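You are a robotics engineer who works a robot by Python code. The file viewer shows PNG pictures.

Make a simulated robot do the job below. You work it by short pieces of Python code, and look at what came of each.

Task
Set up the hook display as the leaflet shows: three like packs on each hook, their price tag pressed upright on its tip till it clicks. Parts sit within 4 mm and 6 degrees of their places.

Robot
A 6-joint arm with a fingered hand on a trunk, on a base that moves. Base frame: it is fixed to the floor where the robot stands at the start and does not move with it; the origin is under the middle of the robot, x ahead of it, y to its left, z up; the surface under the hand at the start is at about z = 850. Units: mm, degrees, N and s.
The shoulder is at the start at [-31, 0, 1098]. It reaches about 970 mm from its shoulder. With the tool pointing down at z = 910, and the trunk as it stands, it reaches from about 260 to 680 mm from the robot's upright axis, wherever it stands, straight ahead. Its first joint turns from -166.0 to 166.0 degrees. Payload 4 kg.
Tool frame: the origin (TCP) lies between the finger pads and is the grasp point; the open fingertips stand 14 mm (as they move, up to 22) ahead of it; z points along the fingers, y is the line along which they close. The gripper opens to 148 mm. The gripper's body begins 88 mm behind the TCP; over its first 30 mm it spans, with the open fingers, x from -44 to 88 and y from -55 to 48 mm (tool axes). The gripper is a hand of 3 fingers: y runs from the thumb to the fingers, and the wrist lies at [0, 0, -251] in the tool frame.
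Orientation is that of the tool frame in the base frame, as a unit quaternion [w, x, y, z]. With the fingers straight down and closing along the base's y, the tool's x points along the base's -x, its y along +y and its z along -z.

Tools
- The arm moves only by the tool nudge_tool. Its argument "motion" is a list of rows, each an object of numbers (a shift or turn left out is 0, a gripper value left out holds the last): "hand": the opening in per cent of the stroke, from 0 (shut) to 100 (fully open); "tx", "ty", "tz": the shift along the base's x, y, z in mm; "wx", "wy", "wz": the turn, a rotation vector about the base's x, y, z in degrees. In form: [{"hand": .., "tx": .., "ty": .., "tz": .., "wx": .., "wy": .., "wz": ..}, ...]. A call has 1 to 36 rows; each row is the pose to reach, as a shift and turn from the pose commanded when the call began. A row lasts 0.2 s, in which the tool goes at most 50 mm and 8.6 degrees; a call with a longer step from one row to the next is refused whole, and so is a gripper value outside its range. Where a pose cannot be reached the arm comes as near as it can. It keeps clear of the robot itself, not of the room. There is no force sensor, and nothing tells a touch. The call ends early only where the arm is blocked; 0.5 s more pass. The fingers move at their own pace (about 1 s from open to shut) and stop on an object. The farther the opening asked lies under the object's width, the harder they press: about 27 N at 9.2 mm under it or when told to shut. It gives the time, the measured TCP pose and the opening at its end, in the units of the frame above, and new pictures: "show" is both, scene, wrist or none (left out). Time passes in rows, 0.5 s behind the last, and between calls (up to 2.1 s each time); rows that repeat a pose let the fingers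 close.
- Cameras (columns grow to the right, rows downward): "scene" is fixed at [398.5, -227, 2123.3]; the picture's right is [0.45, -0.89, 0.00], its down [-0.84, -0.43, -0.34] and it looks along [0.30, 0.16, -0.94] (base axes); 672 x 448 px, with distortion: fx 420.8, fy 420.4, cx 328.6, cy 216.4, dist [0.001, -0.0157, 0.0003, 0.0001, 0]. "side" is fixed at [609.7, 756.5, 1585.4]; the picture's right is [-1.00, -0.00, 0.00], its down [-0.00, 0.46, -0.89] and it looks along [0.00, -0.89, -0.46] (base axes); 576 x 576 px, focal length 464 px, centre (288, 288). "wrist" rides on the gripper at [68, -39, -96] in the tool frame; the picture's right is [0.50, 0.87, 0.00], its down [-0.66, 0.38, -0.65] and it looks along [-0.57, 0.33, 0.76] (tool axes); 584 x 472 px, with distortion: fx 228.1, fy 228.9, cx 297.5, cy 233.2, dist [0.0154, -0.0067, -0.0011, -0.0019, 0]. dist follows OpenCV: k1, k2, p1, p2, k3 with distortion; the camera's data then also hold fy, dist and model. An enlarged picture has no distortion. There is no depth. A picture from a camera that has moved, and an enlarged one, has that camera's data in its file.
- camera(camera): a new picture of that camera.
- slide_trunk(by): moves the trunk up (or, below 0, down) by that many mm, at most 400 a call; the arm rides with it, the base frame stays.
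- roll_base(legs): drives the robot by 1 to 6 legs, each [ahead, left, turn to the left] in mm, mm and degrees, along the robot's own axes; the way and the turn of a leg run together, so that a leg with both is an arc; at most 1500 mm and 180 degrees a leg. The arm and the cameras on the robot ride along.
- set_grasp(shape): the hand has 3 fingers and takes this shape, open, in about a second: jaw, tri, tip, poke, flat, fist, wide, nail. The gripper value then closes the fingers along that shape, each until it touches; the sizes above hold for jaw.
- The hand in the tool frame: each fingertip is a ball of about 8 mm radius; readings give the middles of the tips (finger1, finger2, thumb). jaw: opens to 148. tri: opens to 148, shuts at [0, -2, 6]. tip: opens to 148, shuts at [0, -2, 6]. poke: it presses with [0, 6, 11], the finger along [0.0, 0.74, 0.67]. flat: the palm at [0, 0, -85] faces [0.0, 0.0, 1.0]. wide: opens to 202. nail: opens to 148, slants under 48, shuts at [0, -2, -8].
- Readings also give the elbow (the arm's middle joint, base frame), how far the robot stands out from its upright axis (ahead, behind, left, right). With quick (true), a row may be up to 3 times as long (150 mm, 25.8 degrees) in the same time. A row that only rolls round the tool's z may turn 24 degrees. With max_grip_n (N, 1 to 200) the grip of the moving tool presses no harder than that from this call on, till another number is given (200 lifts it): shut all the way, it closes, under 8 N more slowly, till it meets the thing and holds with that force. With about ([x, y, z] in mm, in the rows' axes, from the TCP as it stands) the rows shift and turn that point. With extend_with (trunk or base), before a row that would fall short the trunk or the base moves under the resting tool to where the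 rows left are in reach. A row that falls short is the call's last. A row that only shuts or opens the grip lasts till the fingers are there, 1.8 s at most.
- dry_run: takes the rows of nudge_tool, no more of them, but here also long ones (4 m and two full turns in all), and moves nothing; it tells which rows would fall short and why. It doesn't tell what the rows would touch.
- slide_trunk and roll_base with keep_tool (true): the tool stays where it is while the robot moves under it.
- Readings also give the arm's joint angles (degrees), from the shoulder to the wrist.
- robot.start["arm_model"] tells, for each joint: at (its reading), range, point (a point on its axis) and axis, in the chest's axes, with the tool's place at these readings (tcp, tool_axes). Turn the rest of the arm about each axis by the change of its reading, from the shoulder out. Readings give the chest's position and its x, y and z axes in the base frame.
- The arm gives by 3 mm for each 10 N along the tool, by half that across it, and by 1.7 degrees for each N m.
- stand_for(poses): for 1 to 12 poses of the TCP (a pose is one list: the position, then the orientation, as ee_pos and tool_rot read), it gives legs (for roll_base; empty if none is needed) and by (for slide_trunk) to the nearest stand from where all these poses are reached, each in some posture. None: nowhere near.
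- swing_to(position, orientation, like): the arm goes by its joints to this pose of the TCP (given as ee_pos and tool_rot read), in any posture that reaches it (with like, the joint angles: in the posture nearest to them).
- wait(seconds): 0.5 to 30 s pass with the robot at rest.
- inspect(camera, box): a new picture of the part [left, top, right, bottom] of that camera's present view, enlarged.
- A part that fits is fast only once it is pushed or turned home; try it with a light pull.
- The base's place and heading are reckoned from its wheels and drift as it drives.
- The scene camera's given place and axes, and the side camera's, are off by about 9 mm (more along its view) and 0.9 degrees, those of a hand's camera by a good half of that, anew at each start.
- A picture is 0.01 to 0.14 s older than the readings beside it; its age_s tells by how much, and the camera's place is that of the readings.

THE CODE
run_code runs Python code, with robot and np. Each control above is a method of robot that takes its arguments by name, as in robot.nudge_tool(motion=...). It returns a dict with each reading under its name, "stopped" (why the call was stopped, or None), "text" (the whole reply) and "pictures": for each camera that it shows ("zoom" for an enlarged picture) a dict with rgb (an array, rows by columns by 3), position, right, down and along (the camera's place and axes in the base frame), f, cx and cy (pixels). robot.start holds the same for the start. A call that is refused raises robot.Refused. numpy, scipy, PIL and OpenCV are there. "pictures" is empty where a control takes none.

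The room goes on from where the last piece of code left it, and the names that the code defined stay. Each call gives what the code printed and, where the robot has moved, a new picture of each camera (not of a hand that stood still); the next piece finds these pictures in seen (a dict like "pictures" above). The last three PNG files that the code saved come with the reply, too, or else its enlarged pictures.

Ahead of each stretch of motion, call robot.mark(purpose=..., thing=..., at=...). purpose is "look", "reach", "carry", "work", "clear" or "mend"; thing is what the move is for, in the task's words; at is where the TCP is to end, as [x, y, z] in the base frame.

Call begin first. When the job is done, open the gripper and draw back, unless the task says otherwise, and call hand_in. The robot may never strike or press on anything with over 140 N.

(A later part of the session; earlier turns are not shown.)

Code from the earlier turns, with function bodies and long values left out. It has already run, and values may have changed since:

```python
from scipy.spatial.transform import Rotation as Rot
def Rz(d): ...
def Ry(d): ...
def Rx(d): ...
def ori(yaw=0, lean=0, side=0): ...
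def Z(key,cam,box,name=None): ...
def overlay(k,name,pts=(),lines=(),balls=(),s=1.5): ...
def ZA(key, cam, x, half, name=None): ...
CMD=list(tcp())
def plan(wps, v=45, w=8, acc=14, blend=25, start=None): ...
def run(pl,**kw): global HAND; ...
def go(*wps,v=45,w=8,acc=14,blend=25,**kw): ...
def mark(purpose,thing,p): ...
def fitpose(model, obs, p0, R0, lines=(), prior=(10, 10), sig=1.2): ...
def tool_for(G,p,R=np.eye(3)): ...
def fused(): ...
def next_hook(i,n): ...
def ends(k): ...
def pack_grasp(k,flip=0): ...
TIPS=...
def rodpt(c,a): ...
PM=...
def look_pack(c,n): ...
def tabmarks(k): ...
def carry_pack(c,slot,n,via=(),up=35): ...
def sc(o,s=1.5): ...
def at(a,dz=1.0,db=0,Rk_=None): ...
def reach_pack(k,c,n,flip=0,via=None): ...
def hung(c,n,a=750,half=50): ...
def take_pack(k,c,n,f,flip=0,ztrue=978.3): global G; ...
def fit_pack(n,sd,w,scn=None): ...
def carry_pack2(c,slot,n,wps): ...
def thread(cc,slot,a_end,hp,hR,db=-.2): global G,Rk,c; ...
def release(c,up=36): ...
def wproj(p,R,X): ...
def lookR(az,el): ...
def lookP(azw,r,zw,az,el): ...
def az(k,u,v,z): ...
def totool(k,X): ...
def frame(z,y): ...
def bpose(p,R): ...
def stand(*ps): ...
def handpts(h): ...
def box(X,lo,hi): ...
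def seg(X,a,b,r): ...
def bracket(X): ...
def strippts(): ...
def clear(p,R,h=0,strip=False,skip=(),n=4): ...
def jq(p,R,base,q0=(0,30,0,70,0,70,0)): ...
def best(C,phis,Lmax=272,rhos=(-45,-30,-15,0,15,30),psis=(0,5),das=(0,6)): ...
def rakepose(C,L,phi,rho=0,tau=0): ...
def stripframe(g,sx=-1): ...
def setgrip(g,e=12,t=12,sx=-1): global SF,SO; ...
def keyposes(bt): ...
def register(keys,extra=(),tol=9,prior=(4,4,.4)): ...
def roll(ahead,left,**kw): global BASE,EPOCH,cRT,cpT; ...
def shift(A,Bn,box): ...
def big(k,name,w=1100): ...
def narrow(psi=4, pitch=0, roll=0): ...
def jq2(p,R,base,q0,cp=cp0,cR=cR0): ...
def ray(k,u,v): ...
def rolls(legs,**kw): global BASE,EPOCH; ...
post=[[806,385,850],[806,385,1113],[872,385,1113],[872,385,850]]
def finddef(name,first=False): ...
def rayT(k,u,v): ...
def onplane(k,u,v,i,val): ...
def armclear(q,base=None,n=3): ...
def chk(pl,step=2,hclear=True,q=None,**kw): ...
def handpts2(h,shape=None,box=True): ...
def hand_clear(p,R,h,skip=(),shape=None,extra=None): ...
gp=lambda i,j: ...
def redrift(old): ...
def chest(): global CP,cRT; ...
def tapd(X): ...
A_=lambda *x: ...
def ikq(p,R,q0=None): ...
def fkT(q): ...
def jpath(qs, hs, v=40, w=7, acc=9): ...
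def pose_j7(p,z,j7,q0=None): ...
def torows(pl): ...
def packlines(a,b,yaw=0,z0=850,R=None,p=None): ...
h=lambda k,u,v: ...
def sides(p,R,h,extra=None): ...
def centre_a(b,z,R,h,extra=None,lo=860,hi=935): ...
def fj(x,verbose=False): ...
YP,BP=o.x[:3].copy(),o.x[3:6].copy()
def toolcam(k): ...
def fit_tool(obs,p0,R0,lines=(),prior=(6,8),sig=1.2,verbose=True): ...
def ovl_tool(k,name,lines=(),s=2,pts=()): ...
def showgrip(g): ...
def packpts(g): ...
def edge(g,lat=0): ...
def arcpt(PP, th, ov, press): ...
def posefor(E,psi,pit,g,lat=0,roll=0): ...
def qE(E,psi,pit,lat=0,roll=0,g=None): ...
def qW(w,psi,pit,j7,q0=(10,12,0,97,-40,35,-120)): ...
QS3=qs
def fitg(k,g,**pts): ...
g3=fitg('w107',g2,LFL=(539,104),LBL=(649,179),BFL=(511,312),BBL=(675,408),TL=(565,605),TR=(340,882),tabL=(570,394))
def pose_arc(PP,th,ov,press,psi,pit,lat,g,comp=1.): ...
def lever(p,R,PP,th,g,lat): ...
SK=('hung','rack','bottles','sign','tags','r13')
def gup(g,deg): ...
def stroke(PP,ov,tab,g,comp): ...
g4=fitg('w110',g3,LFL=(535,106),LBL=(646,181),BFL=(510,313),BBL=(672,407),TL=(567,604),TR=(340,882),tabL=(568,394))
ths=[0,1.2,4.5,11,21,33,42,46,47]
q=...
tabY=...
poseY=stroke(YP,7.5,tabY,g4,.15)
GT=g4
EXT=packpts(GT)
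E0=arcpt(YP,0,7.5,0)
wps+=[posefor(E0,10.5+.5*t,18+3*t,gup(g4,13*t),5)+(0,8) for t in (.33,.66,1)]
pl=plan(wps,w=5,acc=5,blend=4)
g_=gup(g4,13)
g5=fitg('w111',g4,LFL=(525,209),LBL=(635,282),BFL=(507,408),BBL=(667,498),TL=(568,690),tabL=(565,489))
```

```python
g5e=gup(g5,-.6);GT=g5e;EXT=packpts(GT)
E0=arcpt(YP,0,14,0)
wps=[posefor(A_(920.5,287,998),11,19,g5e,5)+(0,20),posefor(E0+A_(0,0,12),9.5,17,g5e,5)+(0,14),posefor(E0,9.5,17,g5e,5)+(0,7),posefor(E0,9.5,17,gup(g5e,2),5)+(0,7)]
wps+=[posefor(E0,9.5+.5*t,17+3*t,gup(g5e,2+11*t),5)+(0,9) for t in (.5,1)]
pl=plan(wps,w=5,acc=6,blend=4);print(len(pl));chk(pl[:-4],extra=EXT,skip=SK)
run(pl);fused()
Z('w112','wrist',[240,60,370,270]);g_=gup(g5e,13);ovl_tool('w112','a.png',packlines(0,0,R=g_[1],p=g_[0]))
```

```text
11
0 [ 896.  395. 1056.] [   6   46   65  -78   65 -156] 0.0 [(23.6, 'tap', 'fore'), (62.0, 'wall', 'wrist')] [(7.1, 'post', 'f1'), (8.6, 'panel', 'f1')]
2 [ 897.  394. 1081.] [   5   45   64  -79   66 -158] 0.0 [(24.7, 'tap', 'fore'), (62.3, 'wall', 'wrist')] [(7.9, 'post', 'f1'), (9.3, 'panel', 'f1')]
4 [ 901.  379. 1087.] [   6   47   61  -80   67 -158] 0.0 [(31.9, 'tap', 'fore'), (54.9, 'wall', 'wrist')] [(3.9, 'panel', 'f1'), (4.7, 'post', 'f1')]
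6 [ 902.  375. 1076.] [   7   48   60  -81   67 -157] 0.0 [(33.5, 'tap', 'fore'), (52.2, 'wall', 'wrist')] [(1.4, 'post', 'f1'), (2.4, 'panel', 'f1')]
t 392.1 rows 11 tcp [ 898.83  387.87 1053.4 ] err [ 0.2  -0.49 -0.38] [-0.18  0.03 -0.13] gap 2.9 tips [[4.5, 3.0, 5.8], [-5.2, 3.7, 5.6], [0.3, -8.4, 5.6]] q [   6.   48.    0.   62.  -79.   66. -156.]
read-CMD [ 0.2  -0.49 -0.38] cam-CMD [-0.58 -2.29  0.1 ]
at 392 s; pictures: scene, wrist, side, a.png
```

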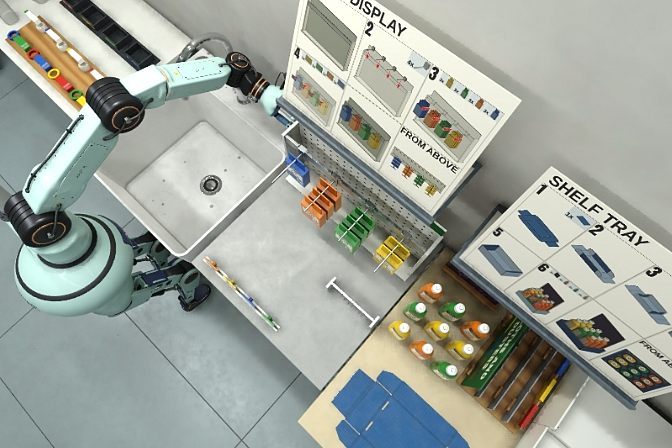

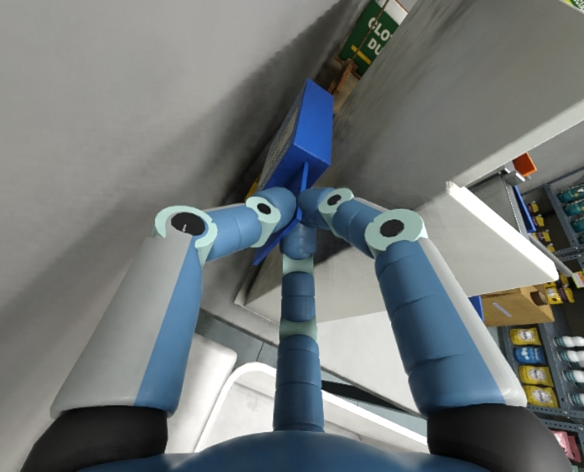

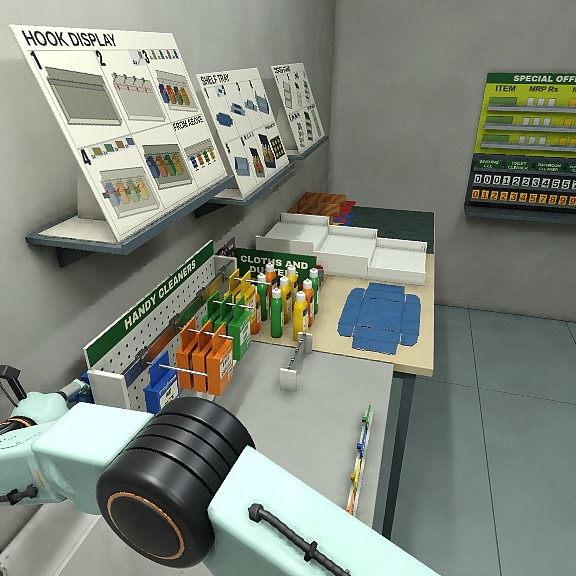

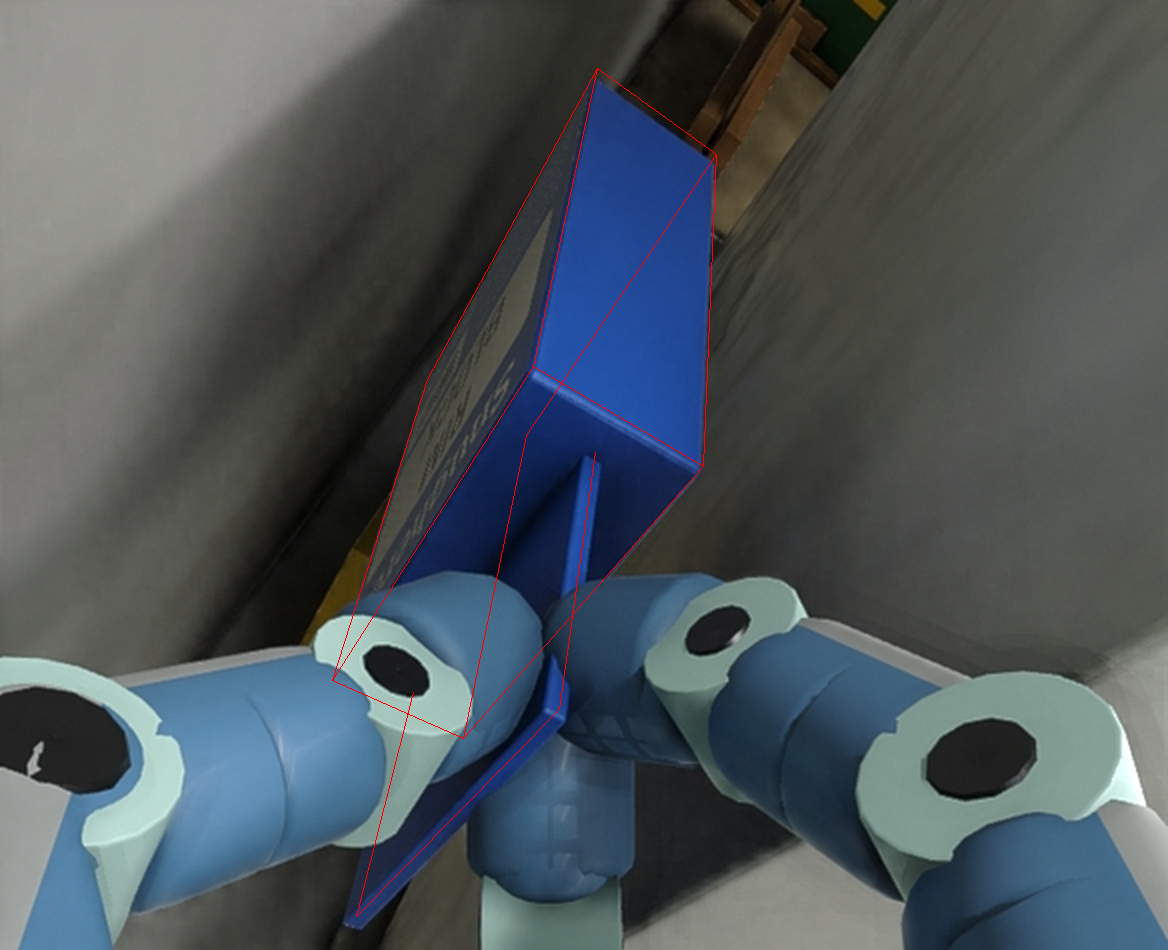

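```python
g6=fitg('w112',g_,LFL=(598,80),LBL=(714,163),BFL=(531,371),BBL=(702,471),TL=(556,716),TR=(353,926),tabL=(591,458))
print('edge now',CMD[0]+CMD[1]@edge(g6,5),'yellow shoulder corner',onplane(*h('w112',357,548),2,939.6))
En=CMD[0]+CMD[1]@edge(g6,5);ov=284.1-6-En[1];pr0=983.8-En[2];print(ov,pr0)
tabY=[(0,pr0,10,20,5,0,0),(5,pr0,13,22.5,4.5,1.6,0),(14,pr0,18,26,3.5,3,0),(26,pr0,23,30,2,4.3,0),(35,pr0,27,31.5,1,4.5,0),(42,pr0-1,30.5,32.5,-1,4,0)]
poseY=stroke(YP,ov,tabY,g6,.15);print(poseY(0)[0]-CMD[0])
ths=[1.2,4.5,11,21,33,43]
plY=[(*poseY(t),0.) for t in ths]+[(A_(855,460,1070),narrow(34,33),0.),(A_(850,469,1090),narrow(37,34),0.)]
chk(plY,1,extra=packpts(gup(g6,3)),skip=SK);print([round(np.linalg.norm(plY[i+1][0]-plY[i][0])) for i in range(len(plY)-1)],[round(np.degrees(Rot.from_matrix(plY[i+1][1]@plY[i][1].T).magnitude()),1) for i in range(len(plY)-1)])
```

```text
in hand [-18.8  -5.   17.9] dx [-0.3 -0.2 -1.4 -0.4 -0.5 -0.1] rms 0.65 sd [0.3 0.2 0.6 0.3 0.2 0.3]
axis in hand: up(+x) 14.6 deg, to thumb 0.5 deg; roll -0.9 nip in pack [ 2.  21.4  7.6] far low edge [-23.9  -6.6 141.3] far top edge [ 45.6  -5.3 123.3]
edge now [921.8  265.86 982.94] yellow shoulder corner [934.2  278.48 939.6 ]
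12.23961551252438 0.862176683952498
[0.95 0.04 0.  ]
0 [ 898.  391. 1055.] [   6   47   64  -78   65 -156] 0.0 [(26.2, 'tap', 'fore'), (59.4, 'wall', 'wrist')] [(6.1, 'post', 'f1'), (7.3, 'panel', 'f1')]
1 [ 894.  397. 1057.] [   6   44   68  -78   63 -156] 0.0 [(26.8, 'tap', 'fore'), (70.6, 'wall', 'wrist')] [(6.2, 'post', 'f1'), (7.8, 'panel', 'f1')]
2 [ 886.  408. 1060.] [   6   40   74  -78   58 -156] 0.0 [(28.0, 'tap', 'fore'), (90.4, 'wall', 'wrist')] [(10.1, 'post', 'f1'), (11.8, 'panel', 'f1')]
3 [ 877.  424. 1062.] [   6   35   80  -77   53 -158] 0.0 [(27.5, 'tap', 'fore'), (113.6, 'wall', 'wrist')] [(11.5, 'post', 'pack'), (12.3, 'panel', 'pack')]
4 [ 868.  443. 1057.] [   5   31   87  -78   47 -160] 0.0 [(25.0, 'tap', 'wrist'), (137.9, 'wall', 'wrist')] [(14.0, 'post', 'pack'), (15.1, 'panel', 'pack')]
5 [ 860.  456. 1050.] [   5   28   92  -81   43 -159] 0.0 [(19.5, 'tap', 'wrist'), (157.8, 'wall', 'wrist')] [(15.0, 'wall', 'pack'), (17.5, 'post', 'pack')]
6 [ 855.  460. 1070.] [   6   25   95  -81   39 -158] 0.0 [(24.8, 'tap', 'wrist'), (173.5, 'wall', 'wrist')] [(16.9, 'wall', 'pack'), (20.6, 'post', 'pack')]
7 [ 850.  469. 1090.] [   6   21   96  -79   37 -163] 0.0 [(31.9, 'tap', 'wrist'), (186.8, 'wall', 'wrist')] [(17.2, 'wall', 'pack'), (25.7, 'post', 'pack')]
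[8, 14, 19, 21, 17, 22, 22] [np.float64(2.6), np.float64(4.6), np.float64(6.1), np.float64(6.6), np.float64(5.5), np.float64(3.7), np.float64(3.2)]
at 392 s; pictures: none, as the robot has not moved
```

```python
mark('work','tip the yellow pack toward the mouth of the gap',plY[-1][0])
run(plY+[plY[-1]])
Z('w113','wrist',[240,60,370,270]);ovl_tool('w113','a.png',packlines(0,0,R=g6[1],p=g6[0]))
Z('w113b','wrist',[150,40,450,340],'b.png')
```

```text
t 394.2 rows 9 tcp [ 851.41  469.85 1087.5 ] err [ 1.41  0.85 -2.5 ] [0.23 0.   0.09] gap 3.2 tips [[5.8, 2.8, 5.9], [-5.2, 3.7, 5.6], [0.3, -8.4, 5.6]] q [   6.   21.    0.   97.  -79.   37. -163.]
at 394 s; pictures: scene, wrist, side, a.png, b.png
```

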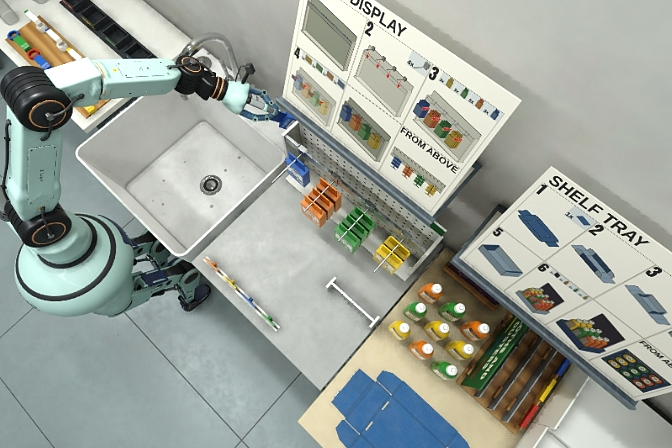

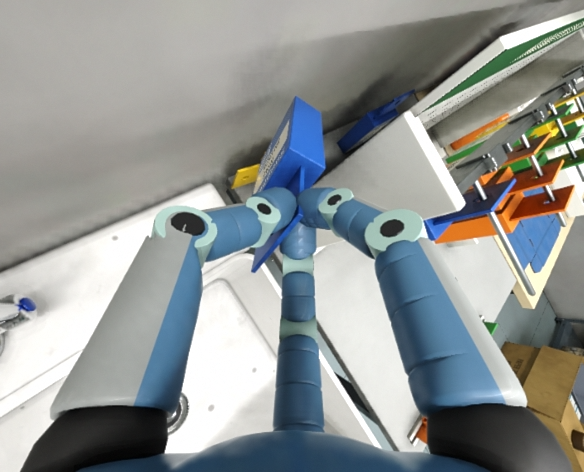

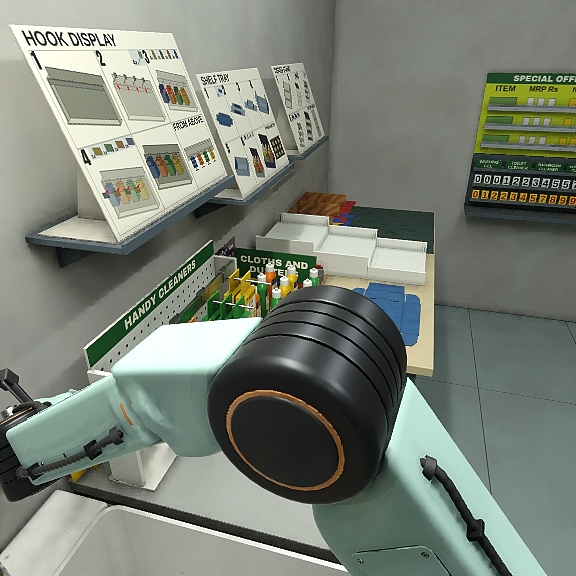

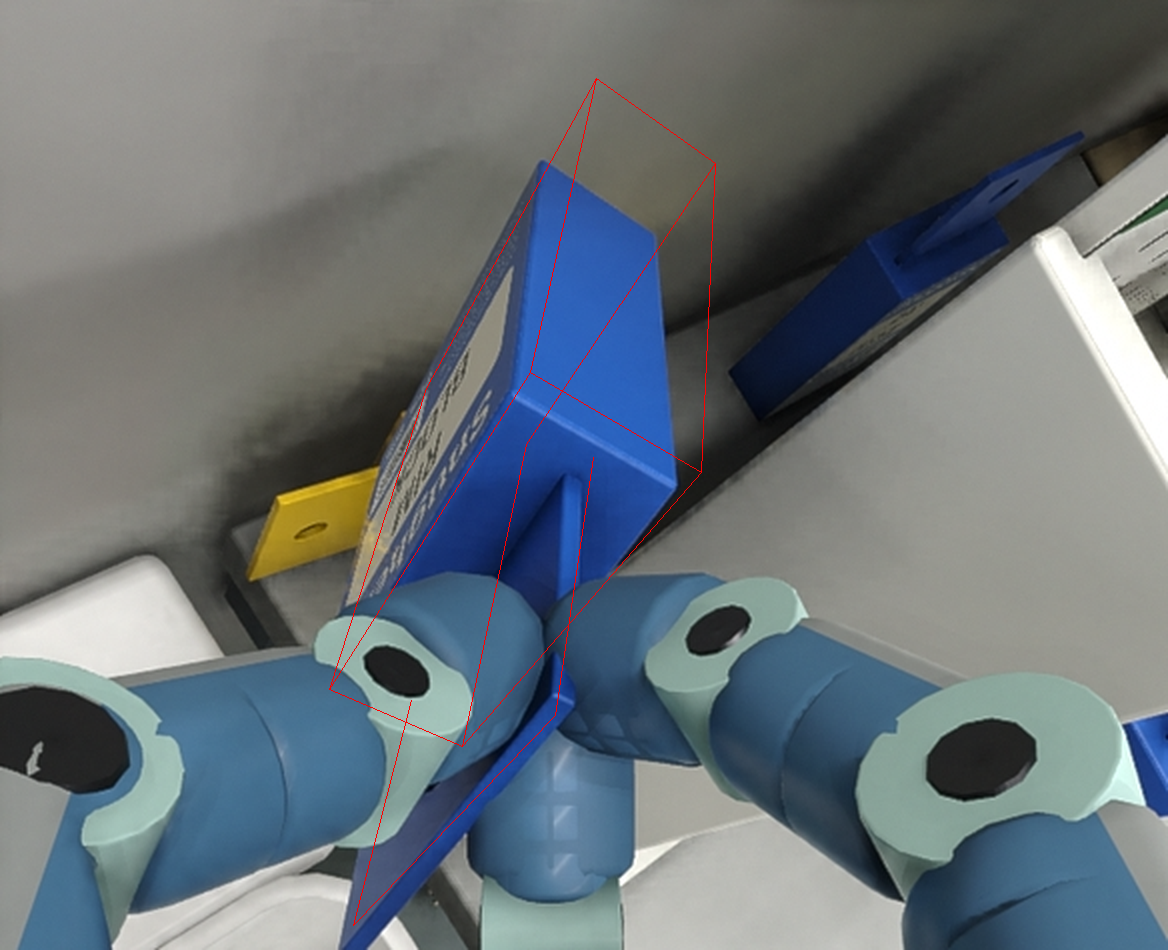

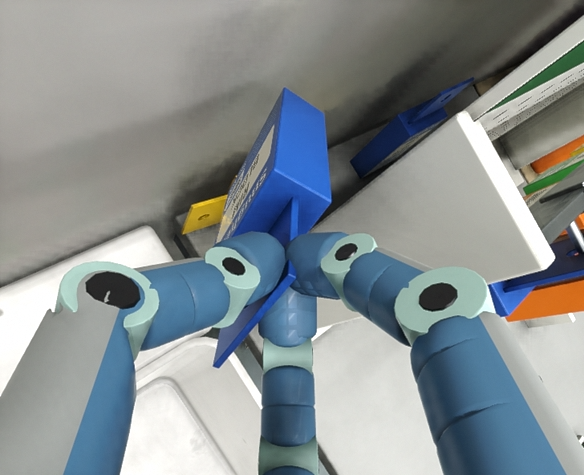

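```python
g7=fitg('w113',gup(g6,-8),LFL=(542,160),LBL=(654,237),BFL=(513,394),BBL=(677,487),TL=(566,700),tabL=(571,476))
Z('w113c','wrist',[330,80,430,170]);overlay('w113c','a.png',lines=packlines(*BP)+[post],s=2)
Z('w113d','wrist',[205,135,285,215],'b.png')
ZA('sd113','side',A_(924,390,885),60,'c.png')
print('Y tab upper',onplane(*h('w113',278,496),2,915.7),'lower',onplane(*h('w113',250,579),2,856.2),'hole',onplane(*h('w113',310,532),2,886))
print('B foot',onplane(*h('w113',729,372),2,850),onplane(*h('w113',762,420),2,850),'bench corner',onplane(*h('w113',231,531),2,850))
```

```text
in hand [-20.4  -4.9  15.8] dx [0.  0.  0.7 1.1 0.3 0.2] rms 0.51 sd [0.5 0.6 1.1 0.2 0.3 0.8]
axis in hand: up(+x) 6.9 deg, to thumb 1.5 deg; roll -1.2 nip in pack [ 1.7 21.5  8.2] far low edge [-41.9  -8.9 137.4] far top edge [ 29.4  -7.1 128.9]
Y tab upper [941.79 412.86 915.7 ] lower [939.57 412.87 856.2 ] hole [937.14 398.26 886.  ]
B foot [933.   177.55 850.  ] [908.14 175.18 850.  ] bench corner [958.19 407.4  850.  ]
at 394 s; pictures: a.png, b.png, c.png
```

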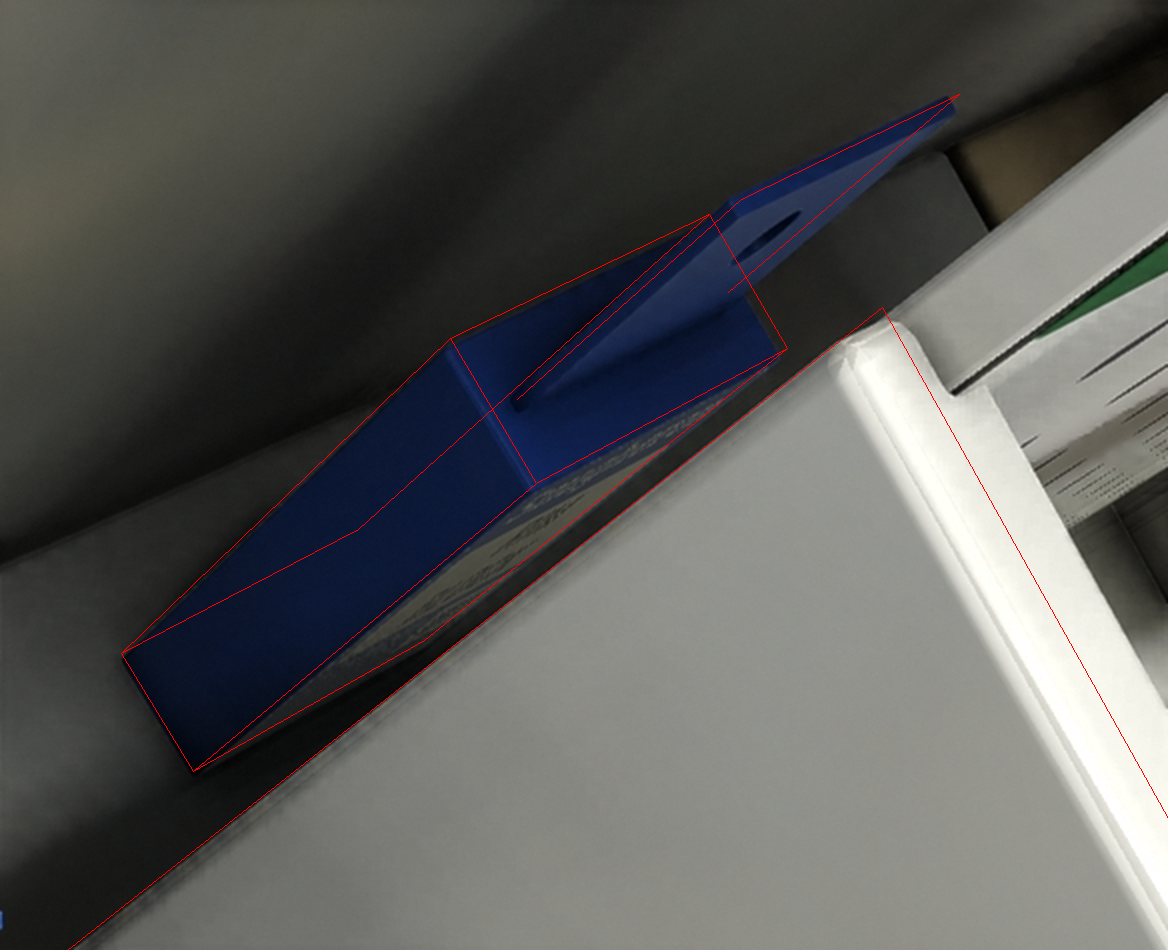

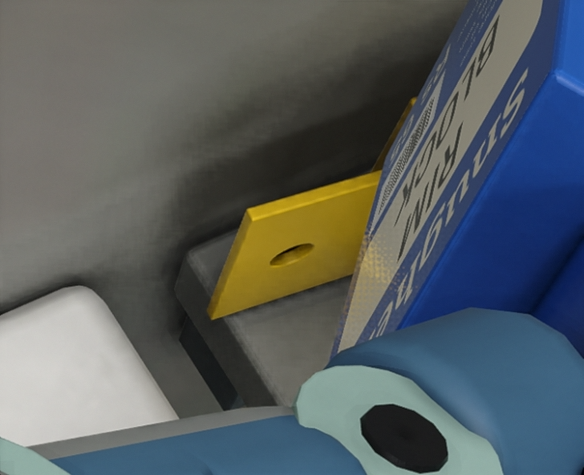

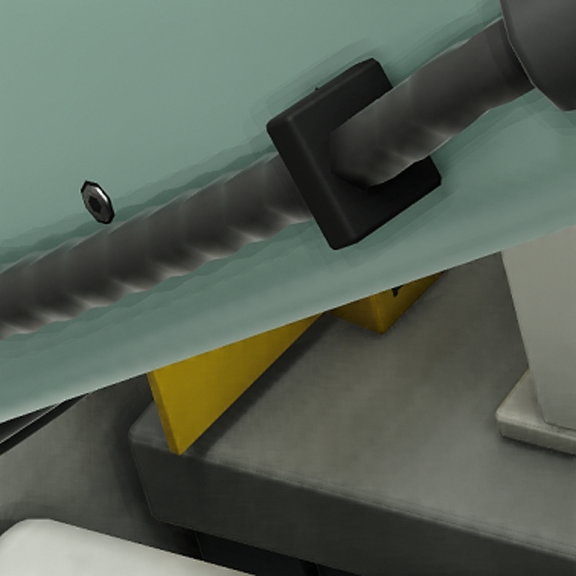

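```python
GT=gup(g7,2);EXT=packpts(GT)
Rk=Ry(-4.5);c='blue'
pt,Rt=tool_for(GT,rodpt('blue',677)+A_(0,0,1),Rk);print(pt,np.degrees(np.arcsin(Rt[:,2][:2])))
q_now,_=ikq(CMD[0],CMD[1]);qt,_=ikq(pt,Rt,QS3[0]);qt0,_=ikq(pt+A_(-18,6,1),Rt,qt);qA2,_=ikq((655,440,1112),ori(-72,8,-8),qt)
qs=[q_now,qW((705,622,1240),42,35,-148),QS3[3],QS3[2],qA2,qt0]
wp=jpath(qs,[0]*len(qs));wp=[w+(36,) for w in wp]+[(pt,Rt,0,6)]
pl=plan(wp,w=7.5,acc=7,blend=.01);print(len(pl));chk(pl,3,extra=EXT)
```

```text
[ 679.99  336.1  1103.72] [ 6.12 -8.82]
39
0 [ 850.  468. 1090.] [   6   21   97  -79   37 -162] 0.0 [(33.9, 'tap', 'wrist'), (188.2, 'wall', 'wrist')] [(18.6, 'wall', 'pack'), (26.0, 'post', 'pack')]
3 [ 844.  468. 1095.] [   8   19   99  -80   32 -150] 0.0 [(51.6, 'tap', 'wrist'), (203.9, 'wall', 'wrist')] [(21.1, 'post', 'pack'), (22.5, 'panel', 'pack')]
6 [ 824.  493. 1100.] [   9   13  105  -74   24 -135] 0.0 [(75.6, 'tap', 'wrist'), (237.0, 'wall', 'wrist')] [(25.7, 'post', 'pack'), (27.0, 'panel', 'pack')]
9 [ 806.  504. 1105.] [   9   10  107  -63   22 -124] 0.0 [(93.3, 'tap', 'wrist'), (247.4, 'shelf', 'wrist')] [(31.1, 'post', 'pack'), (33.1, 'panel', 'pack')]
12 [ 789.  509. 1102.] [  10    8  108  -49   23 -116] 0.0 [(104.6, 'tap', 'wrist'), (246.3, 'shelf', 'wrist')] [(35.7, 'post', 'pack'), (40.2, 'panel', 'pack')]
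15 [ 771.  521. 1095.] [  11    7  108  -33   25 -110] 0.0 [(114.4, 'tap', 'wrist'), (244.9, 'shelf', 'wrist')] [(55.7, 'post', 'pack'), (74.2, 'tap', 'palm')]
18 [ 754.  536. 1085.] [  12    6  108  -19   29 -102] 0.0 [(123.5, 'tap', 'wrist'), (241.4, 'shelf', 'wrist')] [(74.3, 'tap', 'palm'), (89.2, 'post', 'pack')]
21 [ 734.  538. 1075.] [ 13   6 108  -9  33 -90] 0.0 [(134.6, 'tap', 'wrist'), (231.9, 'shelf', 'wrist')] [(92.6, 'tap', 'palm'), (99.5, 'post', 'pack')]
24 [ 706.  517. 1075.] [ 18   6 106  -4  41 -77] 0.0 [(160.4, 'tap', 'wrist'), (209.4, 'shelf', 'wrist')] [(82.0, 'post', 'pack'), (93.9, 'rim', 'pack')]
27 [ 678.  486. 1086.] [ 23   6 103  -1  49 -63] 0.0 [(185.8, 'shelf', 'wrist'), (189.2, 'bracket', 'wrist')] [(74.0, 'hung', 'pack'), (92.9, 'post', 'pack')]
30 [ 655.  438. 1113.] [ 30   7  97   2  57 -49] 0.0 [(133.0, 'bracket', 'wrist'), (169.1, 'shelf', 'wrist')] [(34.3, 'hung', 'pack'), (67.2, 'hung', 'f2')]
33 [ 661.  360. 1108.] [ 37  15  86   3  61 -41] 0.0 [(68.5, 'bracket', 'wrist'), (115.2, 'shelf', 'wrist')] [(6.9, 'hung', 'pack'), (10.0, 'hung', 'f2')]
36 [ 670.  339. 1104.] [ 38  19  82   3  62 -40] 0.0 [(53.4, 'bracket', 'wrist'), (97.0, 'shelf', 'wrist')] [(-0.2, 'hung', 'pack'), (0.6, 'hung', 'f2')]
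38 [ 680.  336. 1104.] [ 38  20  80   2  63 -39] 0.0 [(49.1, 'bracket', 'wrist'), (86.8, 'shelf', 'wrist')] [(-9.4, 'hung', 'pack'), (-8.7, 'hung', 'f2')]
at 394 s; pictures: none, as the robot has not moved
```

```python
pl=plan(wp,w=8.3,acc=8,blend=.01);print(len(pl))
mark('carry','borrowed blue pack back to its hook',pt+A_(76,0,0))
run(pl);fused()
Z('w114','wrist',[240,60,370,270]);ovl_tool('w114','a.png',packlines(0,0,R=GT[1],p=GT[0]))
hW,RW=CMD[0]+CMD[1]@GT[0],CMD[1]@GT[1]
ZA('sd114','side',hW+A_(5,0,-15),50);overlay('sd114','b.png',lines=packlines(0,0,R=RW,p=hW),pts=[hW,TIPS['blue']])
ZA('sc114','scene',hW+A_(5,0,0),42);overlay('sc114','c.png',lines=packlines(0,0,R=RW,p=hW),pts=[hW,TIPS['blue']])
```

```text
36
t 401.8 rows 36 tcp [ 680.16  335.83 1103.2 ] err [ 0.17 -0.27 -0.52] [ 0.11 -0.06  0.08] gap 3.2 tips [[5.2, 3.2, 5.6], [-5.2, 3.7, 5.6], [0.3, -8.4, 5.6]] q [ 38.  20.   0.  80.   3.  63. -40.]
read-CMD [ 0.17 -0.27 -0.52] cam-CMD [ 0.83  0.27 -1.69]
at 402 s; pictures: scene, wrist, side, a.png, b.png, c.png
```

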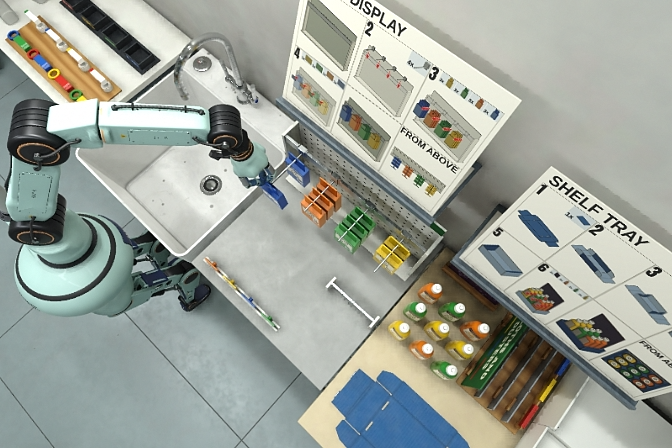

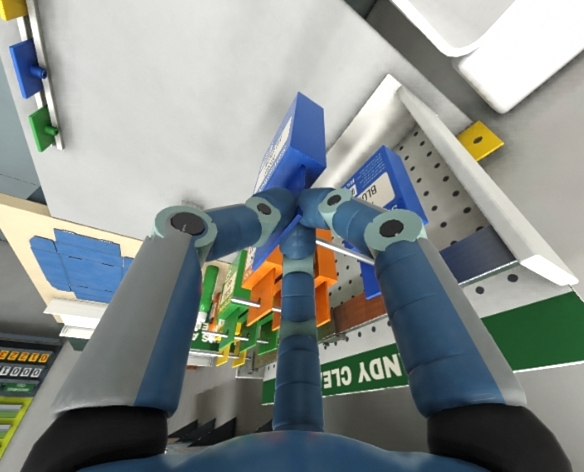

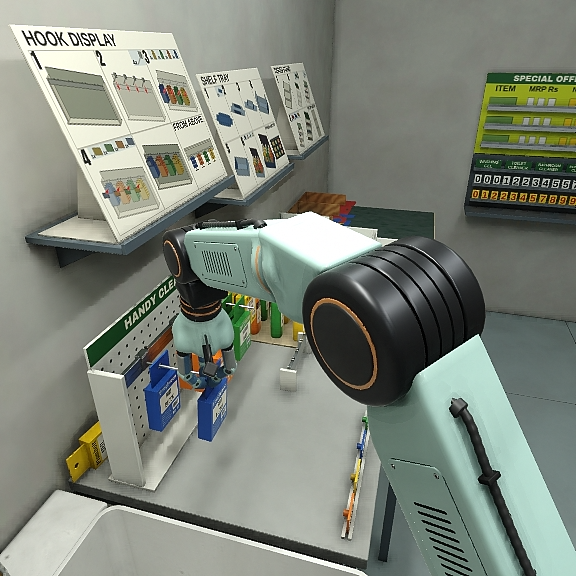

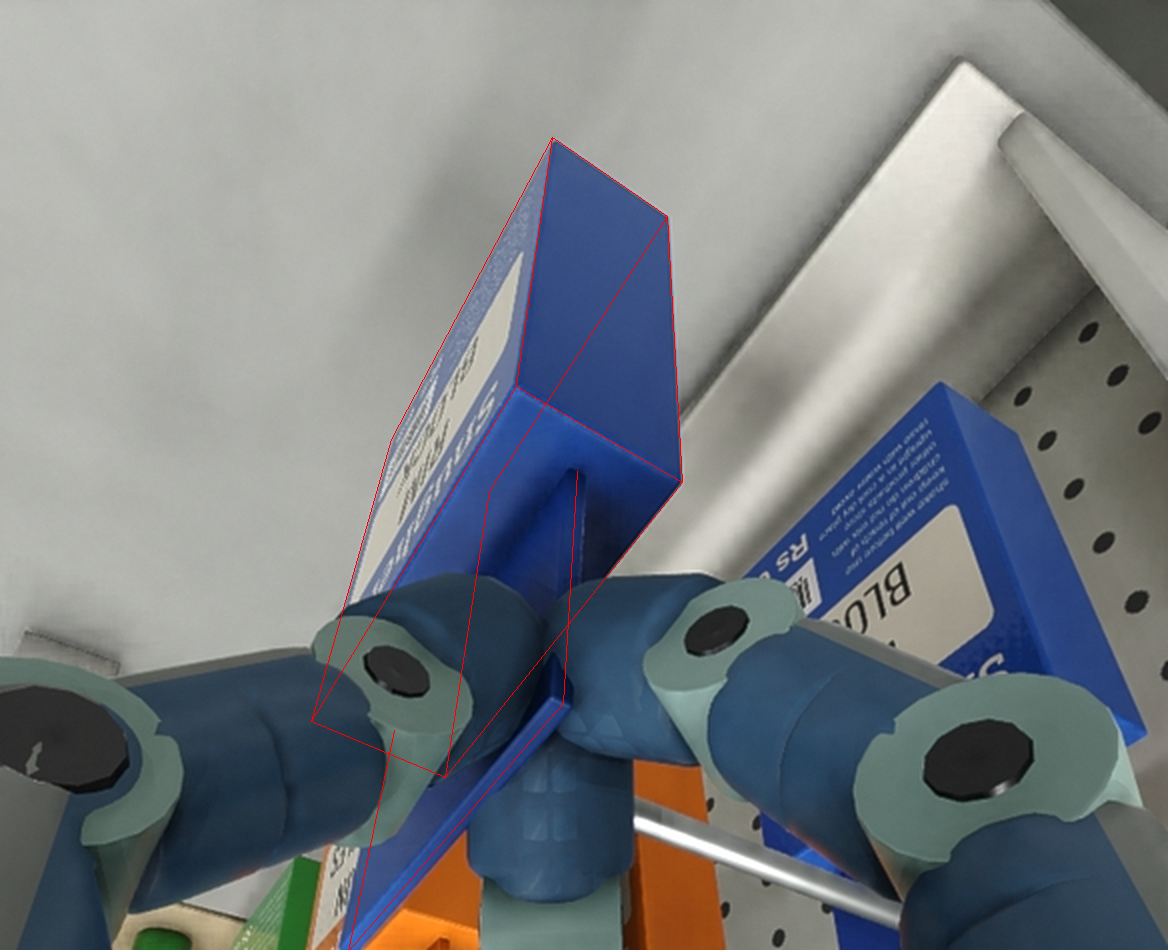

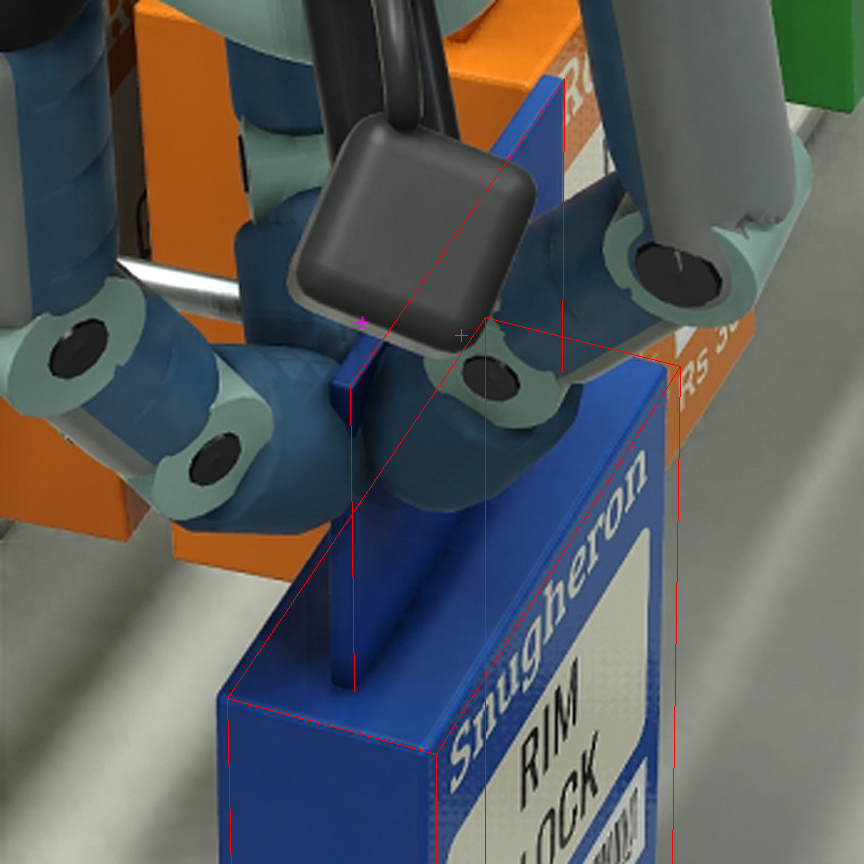

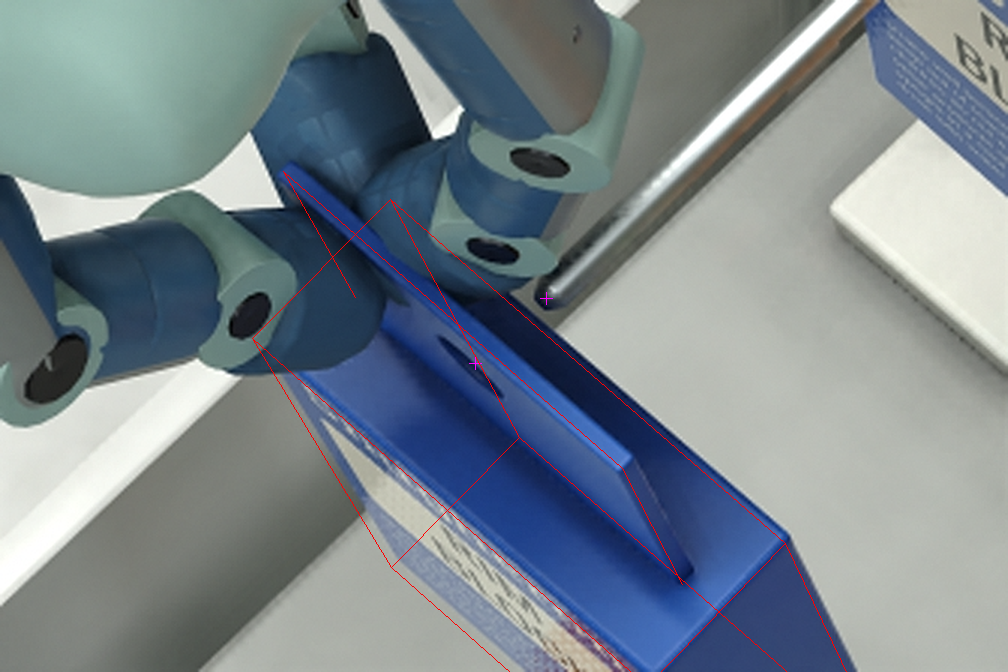

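```python
ZA('sd114y','side',A_(930,385,885),60,'b.png');Z('w114y','wrist',[440,100,530,180],'c.png')
G=GT
go(at(683,1,0)+(0,4),at(700,1,0)+(0,6),at(734,1,0)+(0,12),at(752.2,.5,0)+(0,4),at(752.2,-1.2,0)+(0,3),blend=2,acc=5)
p,R=CMD[0].copy(),CMD[1].copy()
mark('clear','blue pack',p+A_(-12,14,40))
run([(p,R,9.),(p+A_(0,.5,1),R,9.),(p+A_(0,2,7),R,9.),(p+A_(-.5,4,16),R,9.),(p+A_(-4,8,28),R,9.),(p+A_(-12,14,40),R,12.)])
ZA('sc115','scene',rodpt('blue',760),55);overlay('sc115','a.png',pts=[TIPS['blue']]+[A_(a,313.4+s*29.7,1103.2) for a in (783,753) for s in (1,-1)])
```

```text
t 404.8 rows 14 tcp [ 755.32  336.85 1101.9 ] err [ 0.12  0.74 -1.09] [ 0.14 -0.22  0.09] gap 3.2 tips [[5.2, 3.2, 5.6], [-5.2, 3.7, 5.6], [0.3, -8.4, 5.6]] q [ 33.  31.   0.  61.   1.  70. -34.]
t 407.1 rows 6 tcp [ 743.2   351.32 1141.7 ] err [ 0.    1.22 -1.29] [ 0.14 -0.22  0.09] gap 16.4 tips [[14.9, 8.3, 5.5], [-14.0, 7.9, 6.0], [0.3, -16.1, 5.9]] q [ 33.  27.   0.  62.   1.  74. -34.]
at 408 s; pictures: scene, wrist, side, b.png, c.png, a.png
```

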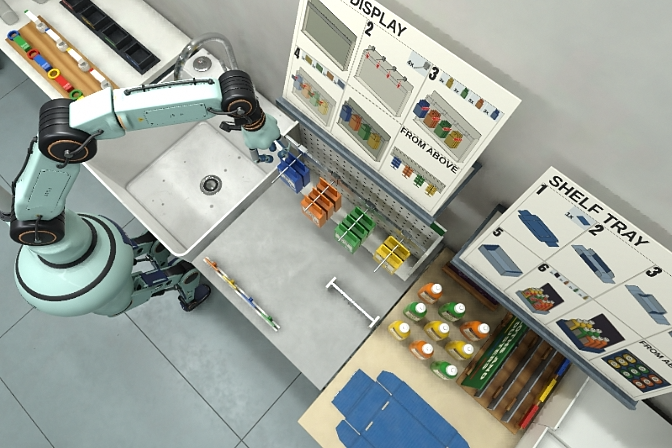

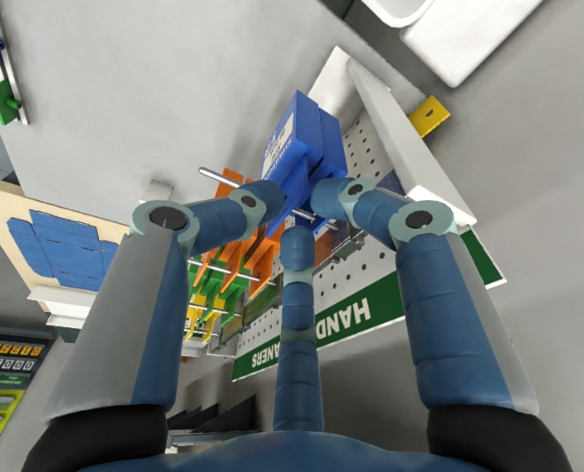

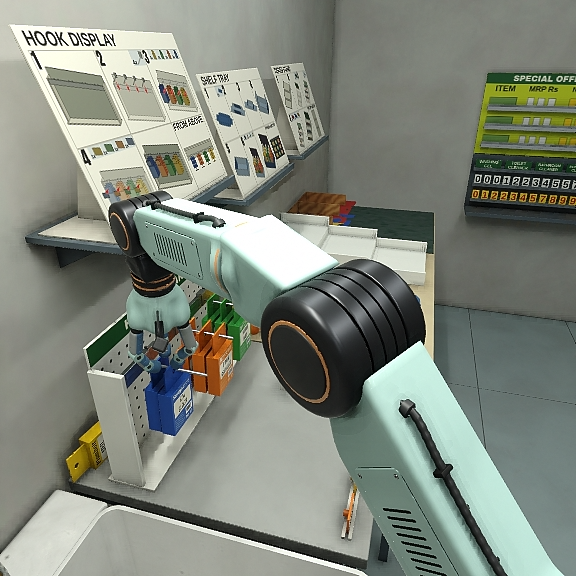

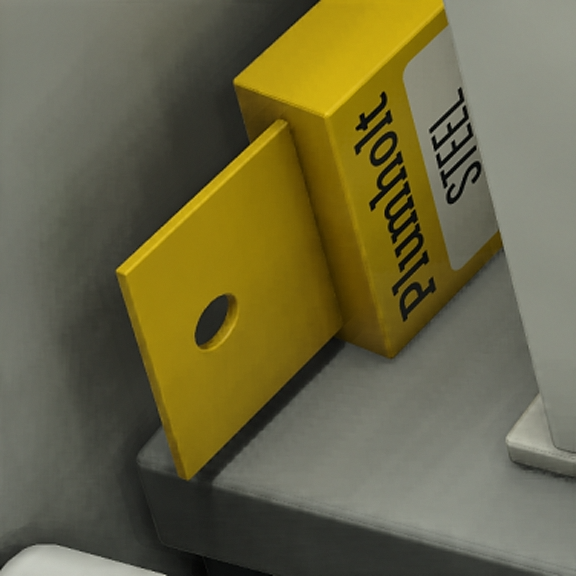

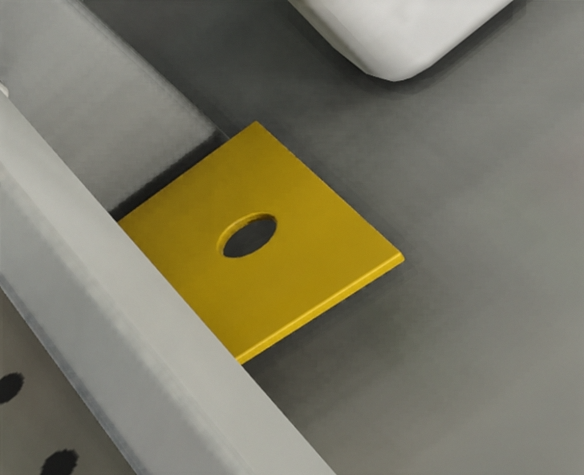

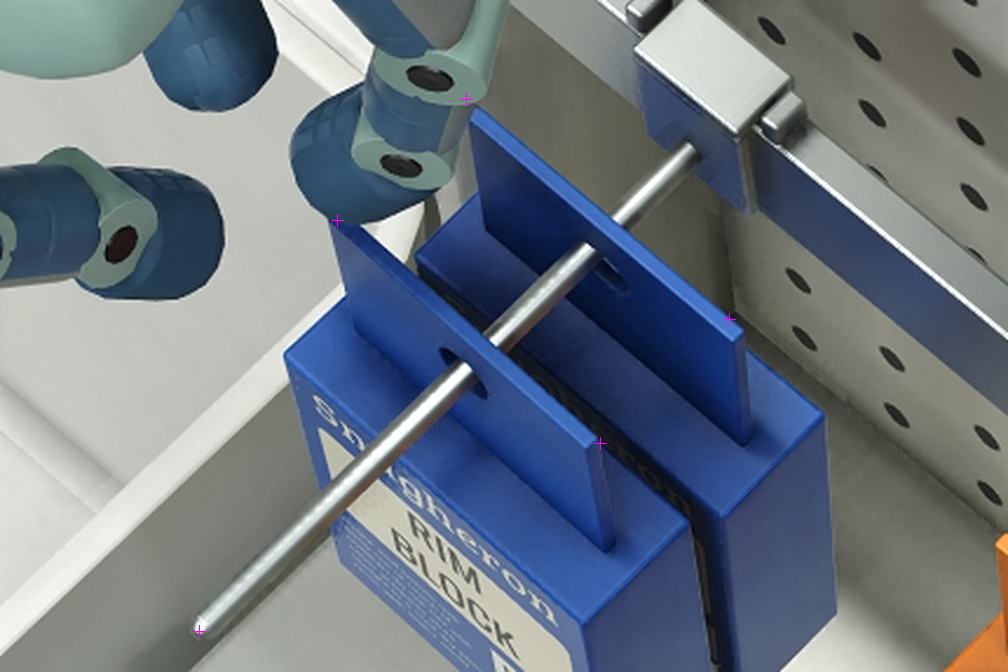

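```python
yp,yR=fitpose(PM,dict(TR=[('sd114y',122,272),('w114y',403,259),h('w113',278,496)],TL=[('sd114y',185,478),('w114y',256,122),h('w113',250,579)],BBR=[('sd114y',234,81)],BFR=[('sd114y',328,117)],BFL=[('sd114y',391,358)],holeF=[('sd114y',216,322),('w114y',247,235)]),A_(938,398,886),Rz(-7)@Rx(-90))
print('axis',yR[:,2],'normal',yR[:,0],'yaw',np.degrees(np.arctan2(-yR[0,2],yR[1,2])))
for nm,x in dict(TR=(0,-29.8,15.8),far=(0,0,-118),BBR=(12.7,-35.7,-28.3)).items(): print(nm,yp+yR@A_(*x))
def packobs(p,R):
    def f(X):
        Y=(X-p)@R;return np.minimum(box(Y,[-12.9,-35.9,-118.2],[12.9,35.9,-28.3]),box(Y,[-1.5,-29.9,-28.3],[1.5,29.9,15.8]))
    return f
YO=packobs(yp,yR)
res=[]
nipP=A_(0,-19,3)
for flip in (0,1):
  for lean in range(10,65,5):
    for pit in range(30,95,10):
      for hh in (12,16,22):
        # direction: in the pack's plane 'pit' below its axis, then leaned toward the wall
        zin=-yR[:,2]*np.cos(np.radians(pit))+yR[:,1]*np.sin(np.radians(pit));z=zin*np.cos(np.radians(lean))+yR[:,0]*np.sin(np.radians(lean))
        R=frame(z,yR[:,0]*(1 if flip==0 else -1));r=8+.73*hh
        p=yp+yR@nipP-R@A_(0,-r/4,6);S=handpts2(hh);X=p+S[:,:3]@R.T
        cy=(YO(X)-S[:,3]).min();hc=hand_clear(p,R,hh,skip=SK)[0]
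        res.append((round(min(cy+1,hc[0]),1),flip,lean,pit,hh,round(cy,1),hc))
res.sort(key=lambda r:-r[0])
for r in res[:15]: print(r)
```

```text
fit [937.41 398.18 887.19] rot [-90.47   4.75  -5.94] rms 2.6786211097591646 sd [0.26 0.16 0.25 0.27 0.34 0.48]
axis [ 0.12  0.99 -0.01] normal [ 0.99 -0.12  0.01] yaw -6.79977437205497
TR [938.91 414.2  916.84]
far [923.44 281.02 888.3 ]
BBR [946.22 368.97 923.32]
(0.6, 0, 35, 40, 12, np.float64(0.3), (0.6, 'wall', 'f1'))
(0.6, 0, 35, 70, 12, np.float64(0.3), (0.6, 'wall', 'f1'))
(np.float64(0.6), 0, 40, 40, 12, np.float64(-0.4), (1.2, 'wall', 'f1'))
(np.float64(0.6), 0, 40, 50, 12, np.float64(-0.4), (1.1, 'wall', 'f1'))
(np.float64(0.6), 0, 40, 60, 12, np.float64(-0.4), (1.1, 'wall', 'f1'))
(np.float64(0.6), 0, 40, 70, 12, np.float64(-0.4), (1.2, 'wall', 'f1'))
(0.5, 0, 35, 50, 12, np.float64(0.3), (0.5, 'wall', 'f1'))
(0.5, 0, 35, 60, 12, np.float64(0.3), (0.5, 'wall', 'f1'))
(np.float64(0.5), 0, 50, 50, 16, np.float64(-0.5), (0.8, 'wall', 'f1'))
(np.float64(0.5), 0, 50, 60, 16, np.float64(-0.5), (0.9, 'wall', 'f1'))
(np.float64(0.5), 1, 45, 30, 16, np.float64(-0.5), (1.3, 'wall', 'thumb'))
(np.float64(0.3), 1, 40, 50, 12, np.float64(-0.7), (0.8, 'wall', 'thumb'))
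(np.float64(0.2), 1, 45, 40, 16, np.float64(-0.8), (1.4, 'wall', 'thumb'))
(0.0, 0, 30, 70, 12, np.float64(0.9), (0.0, 'wall', 'f1'))
(-0.0, 0, 45, 40, 16, np.float64(0.4), (-0.0, 'wall', 'f1'))
at 408 s; pictures: none, as the robot has not moved
```

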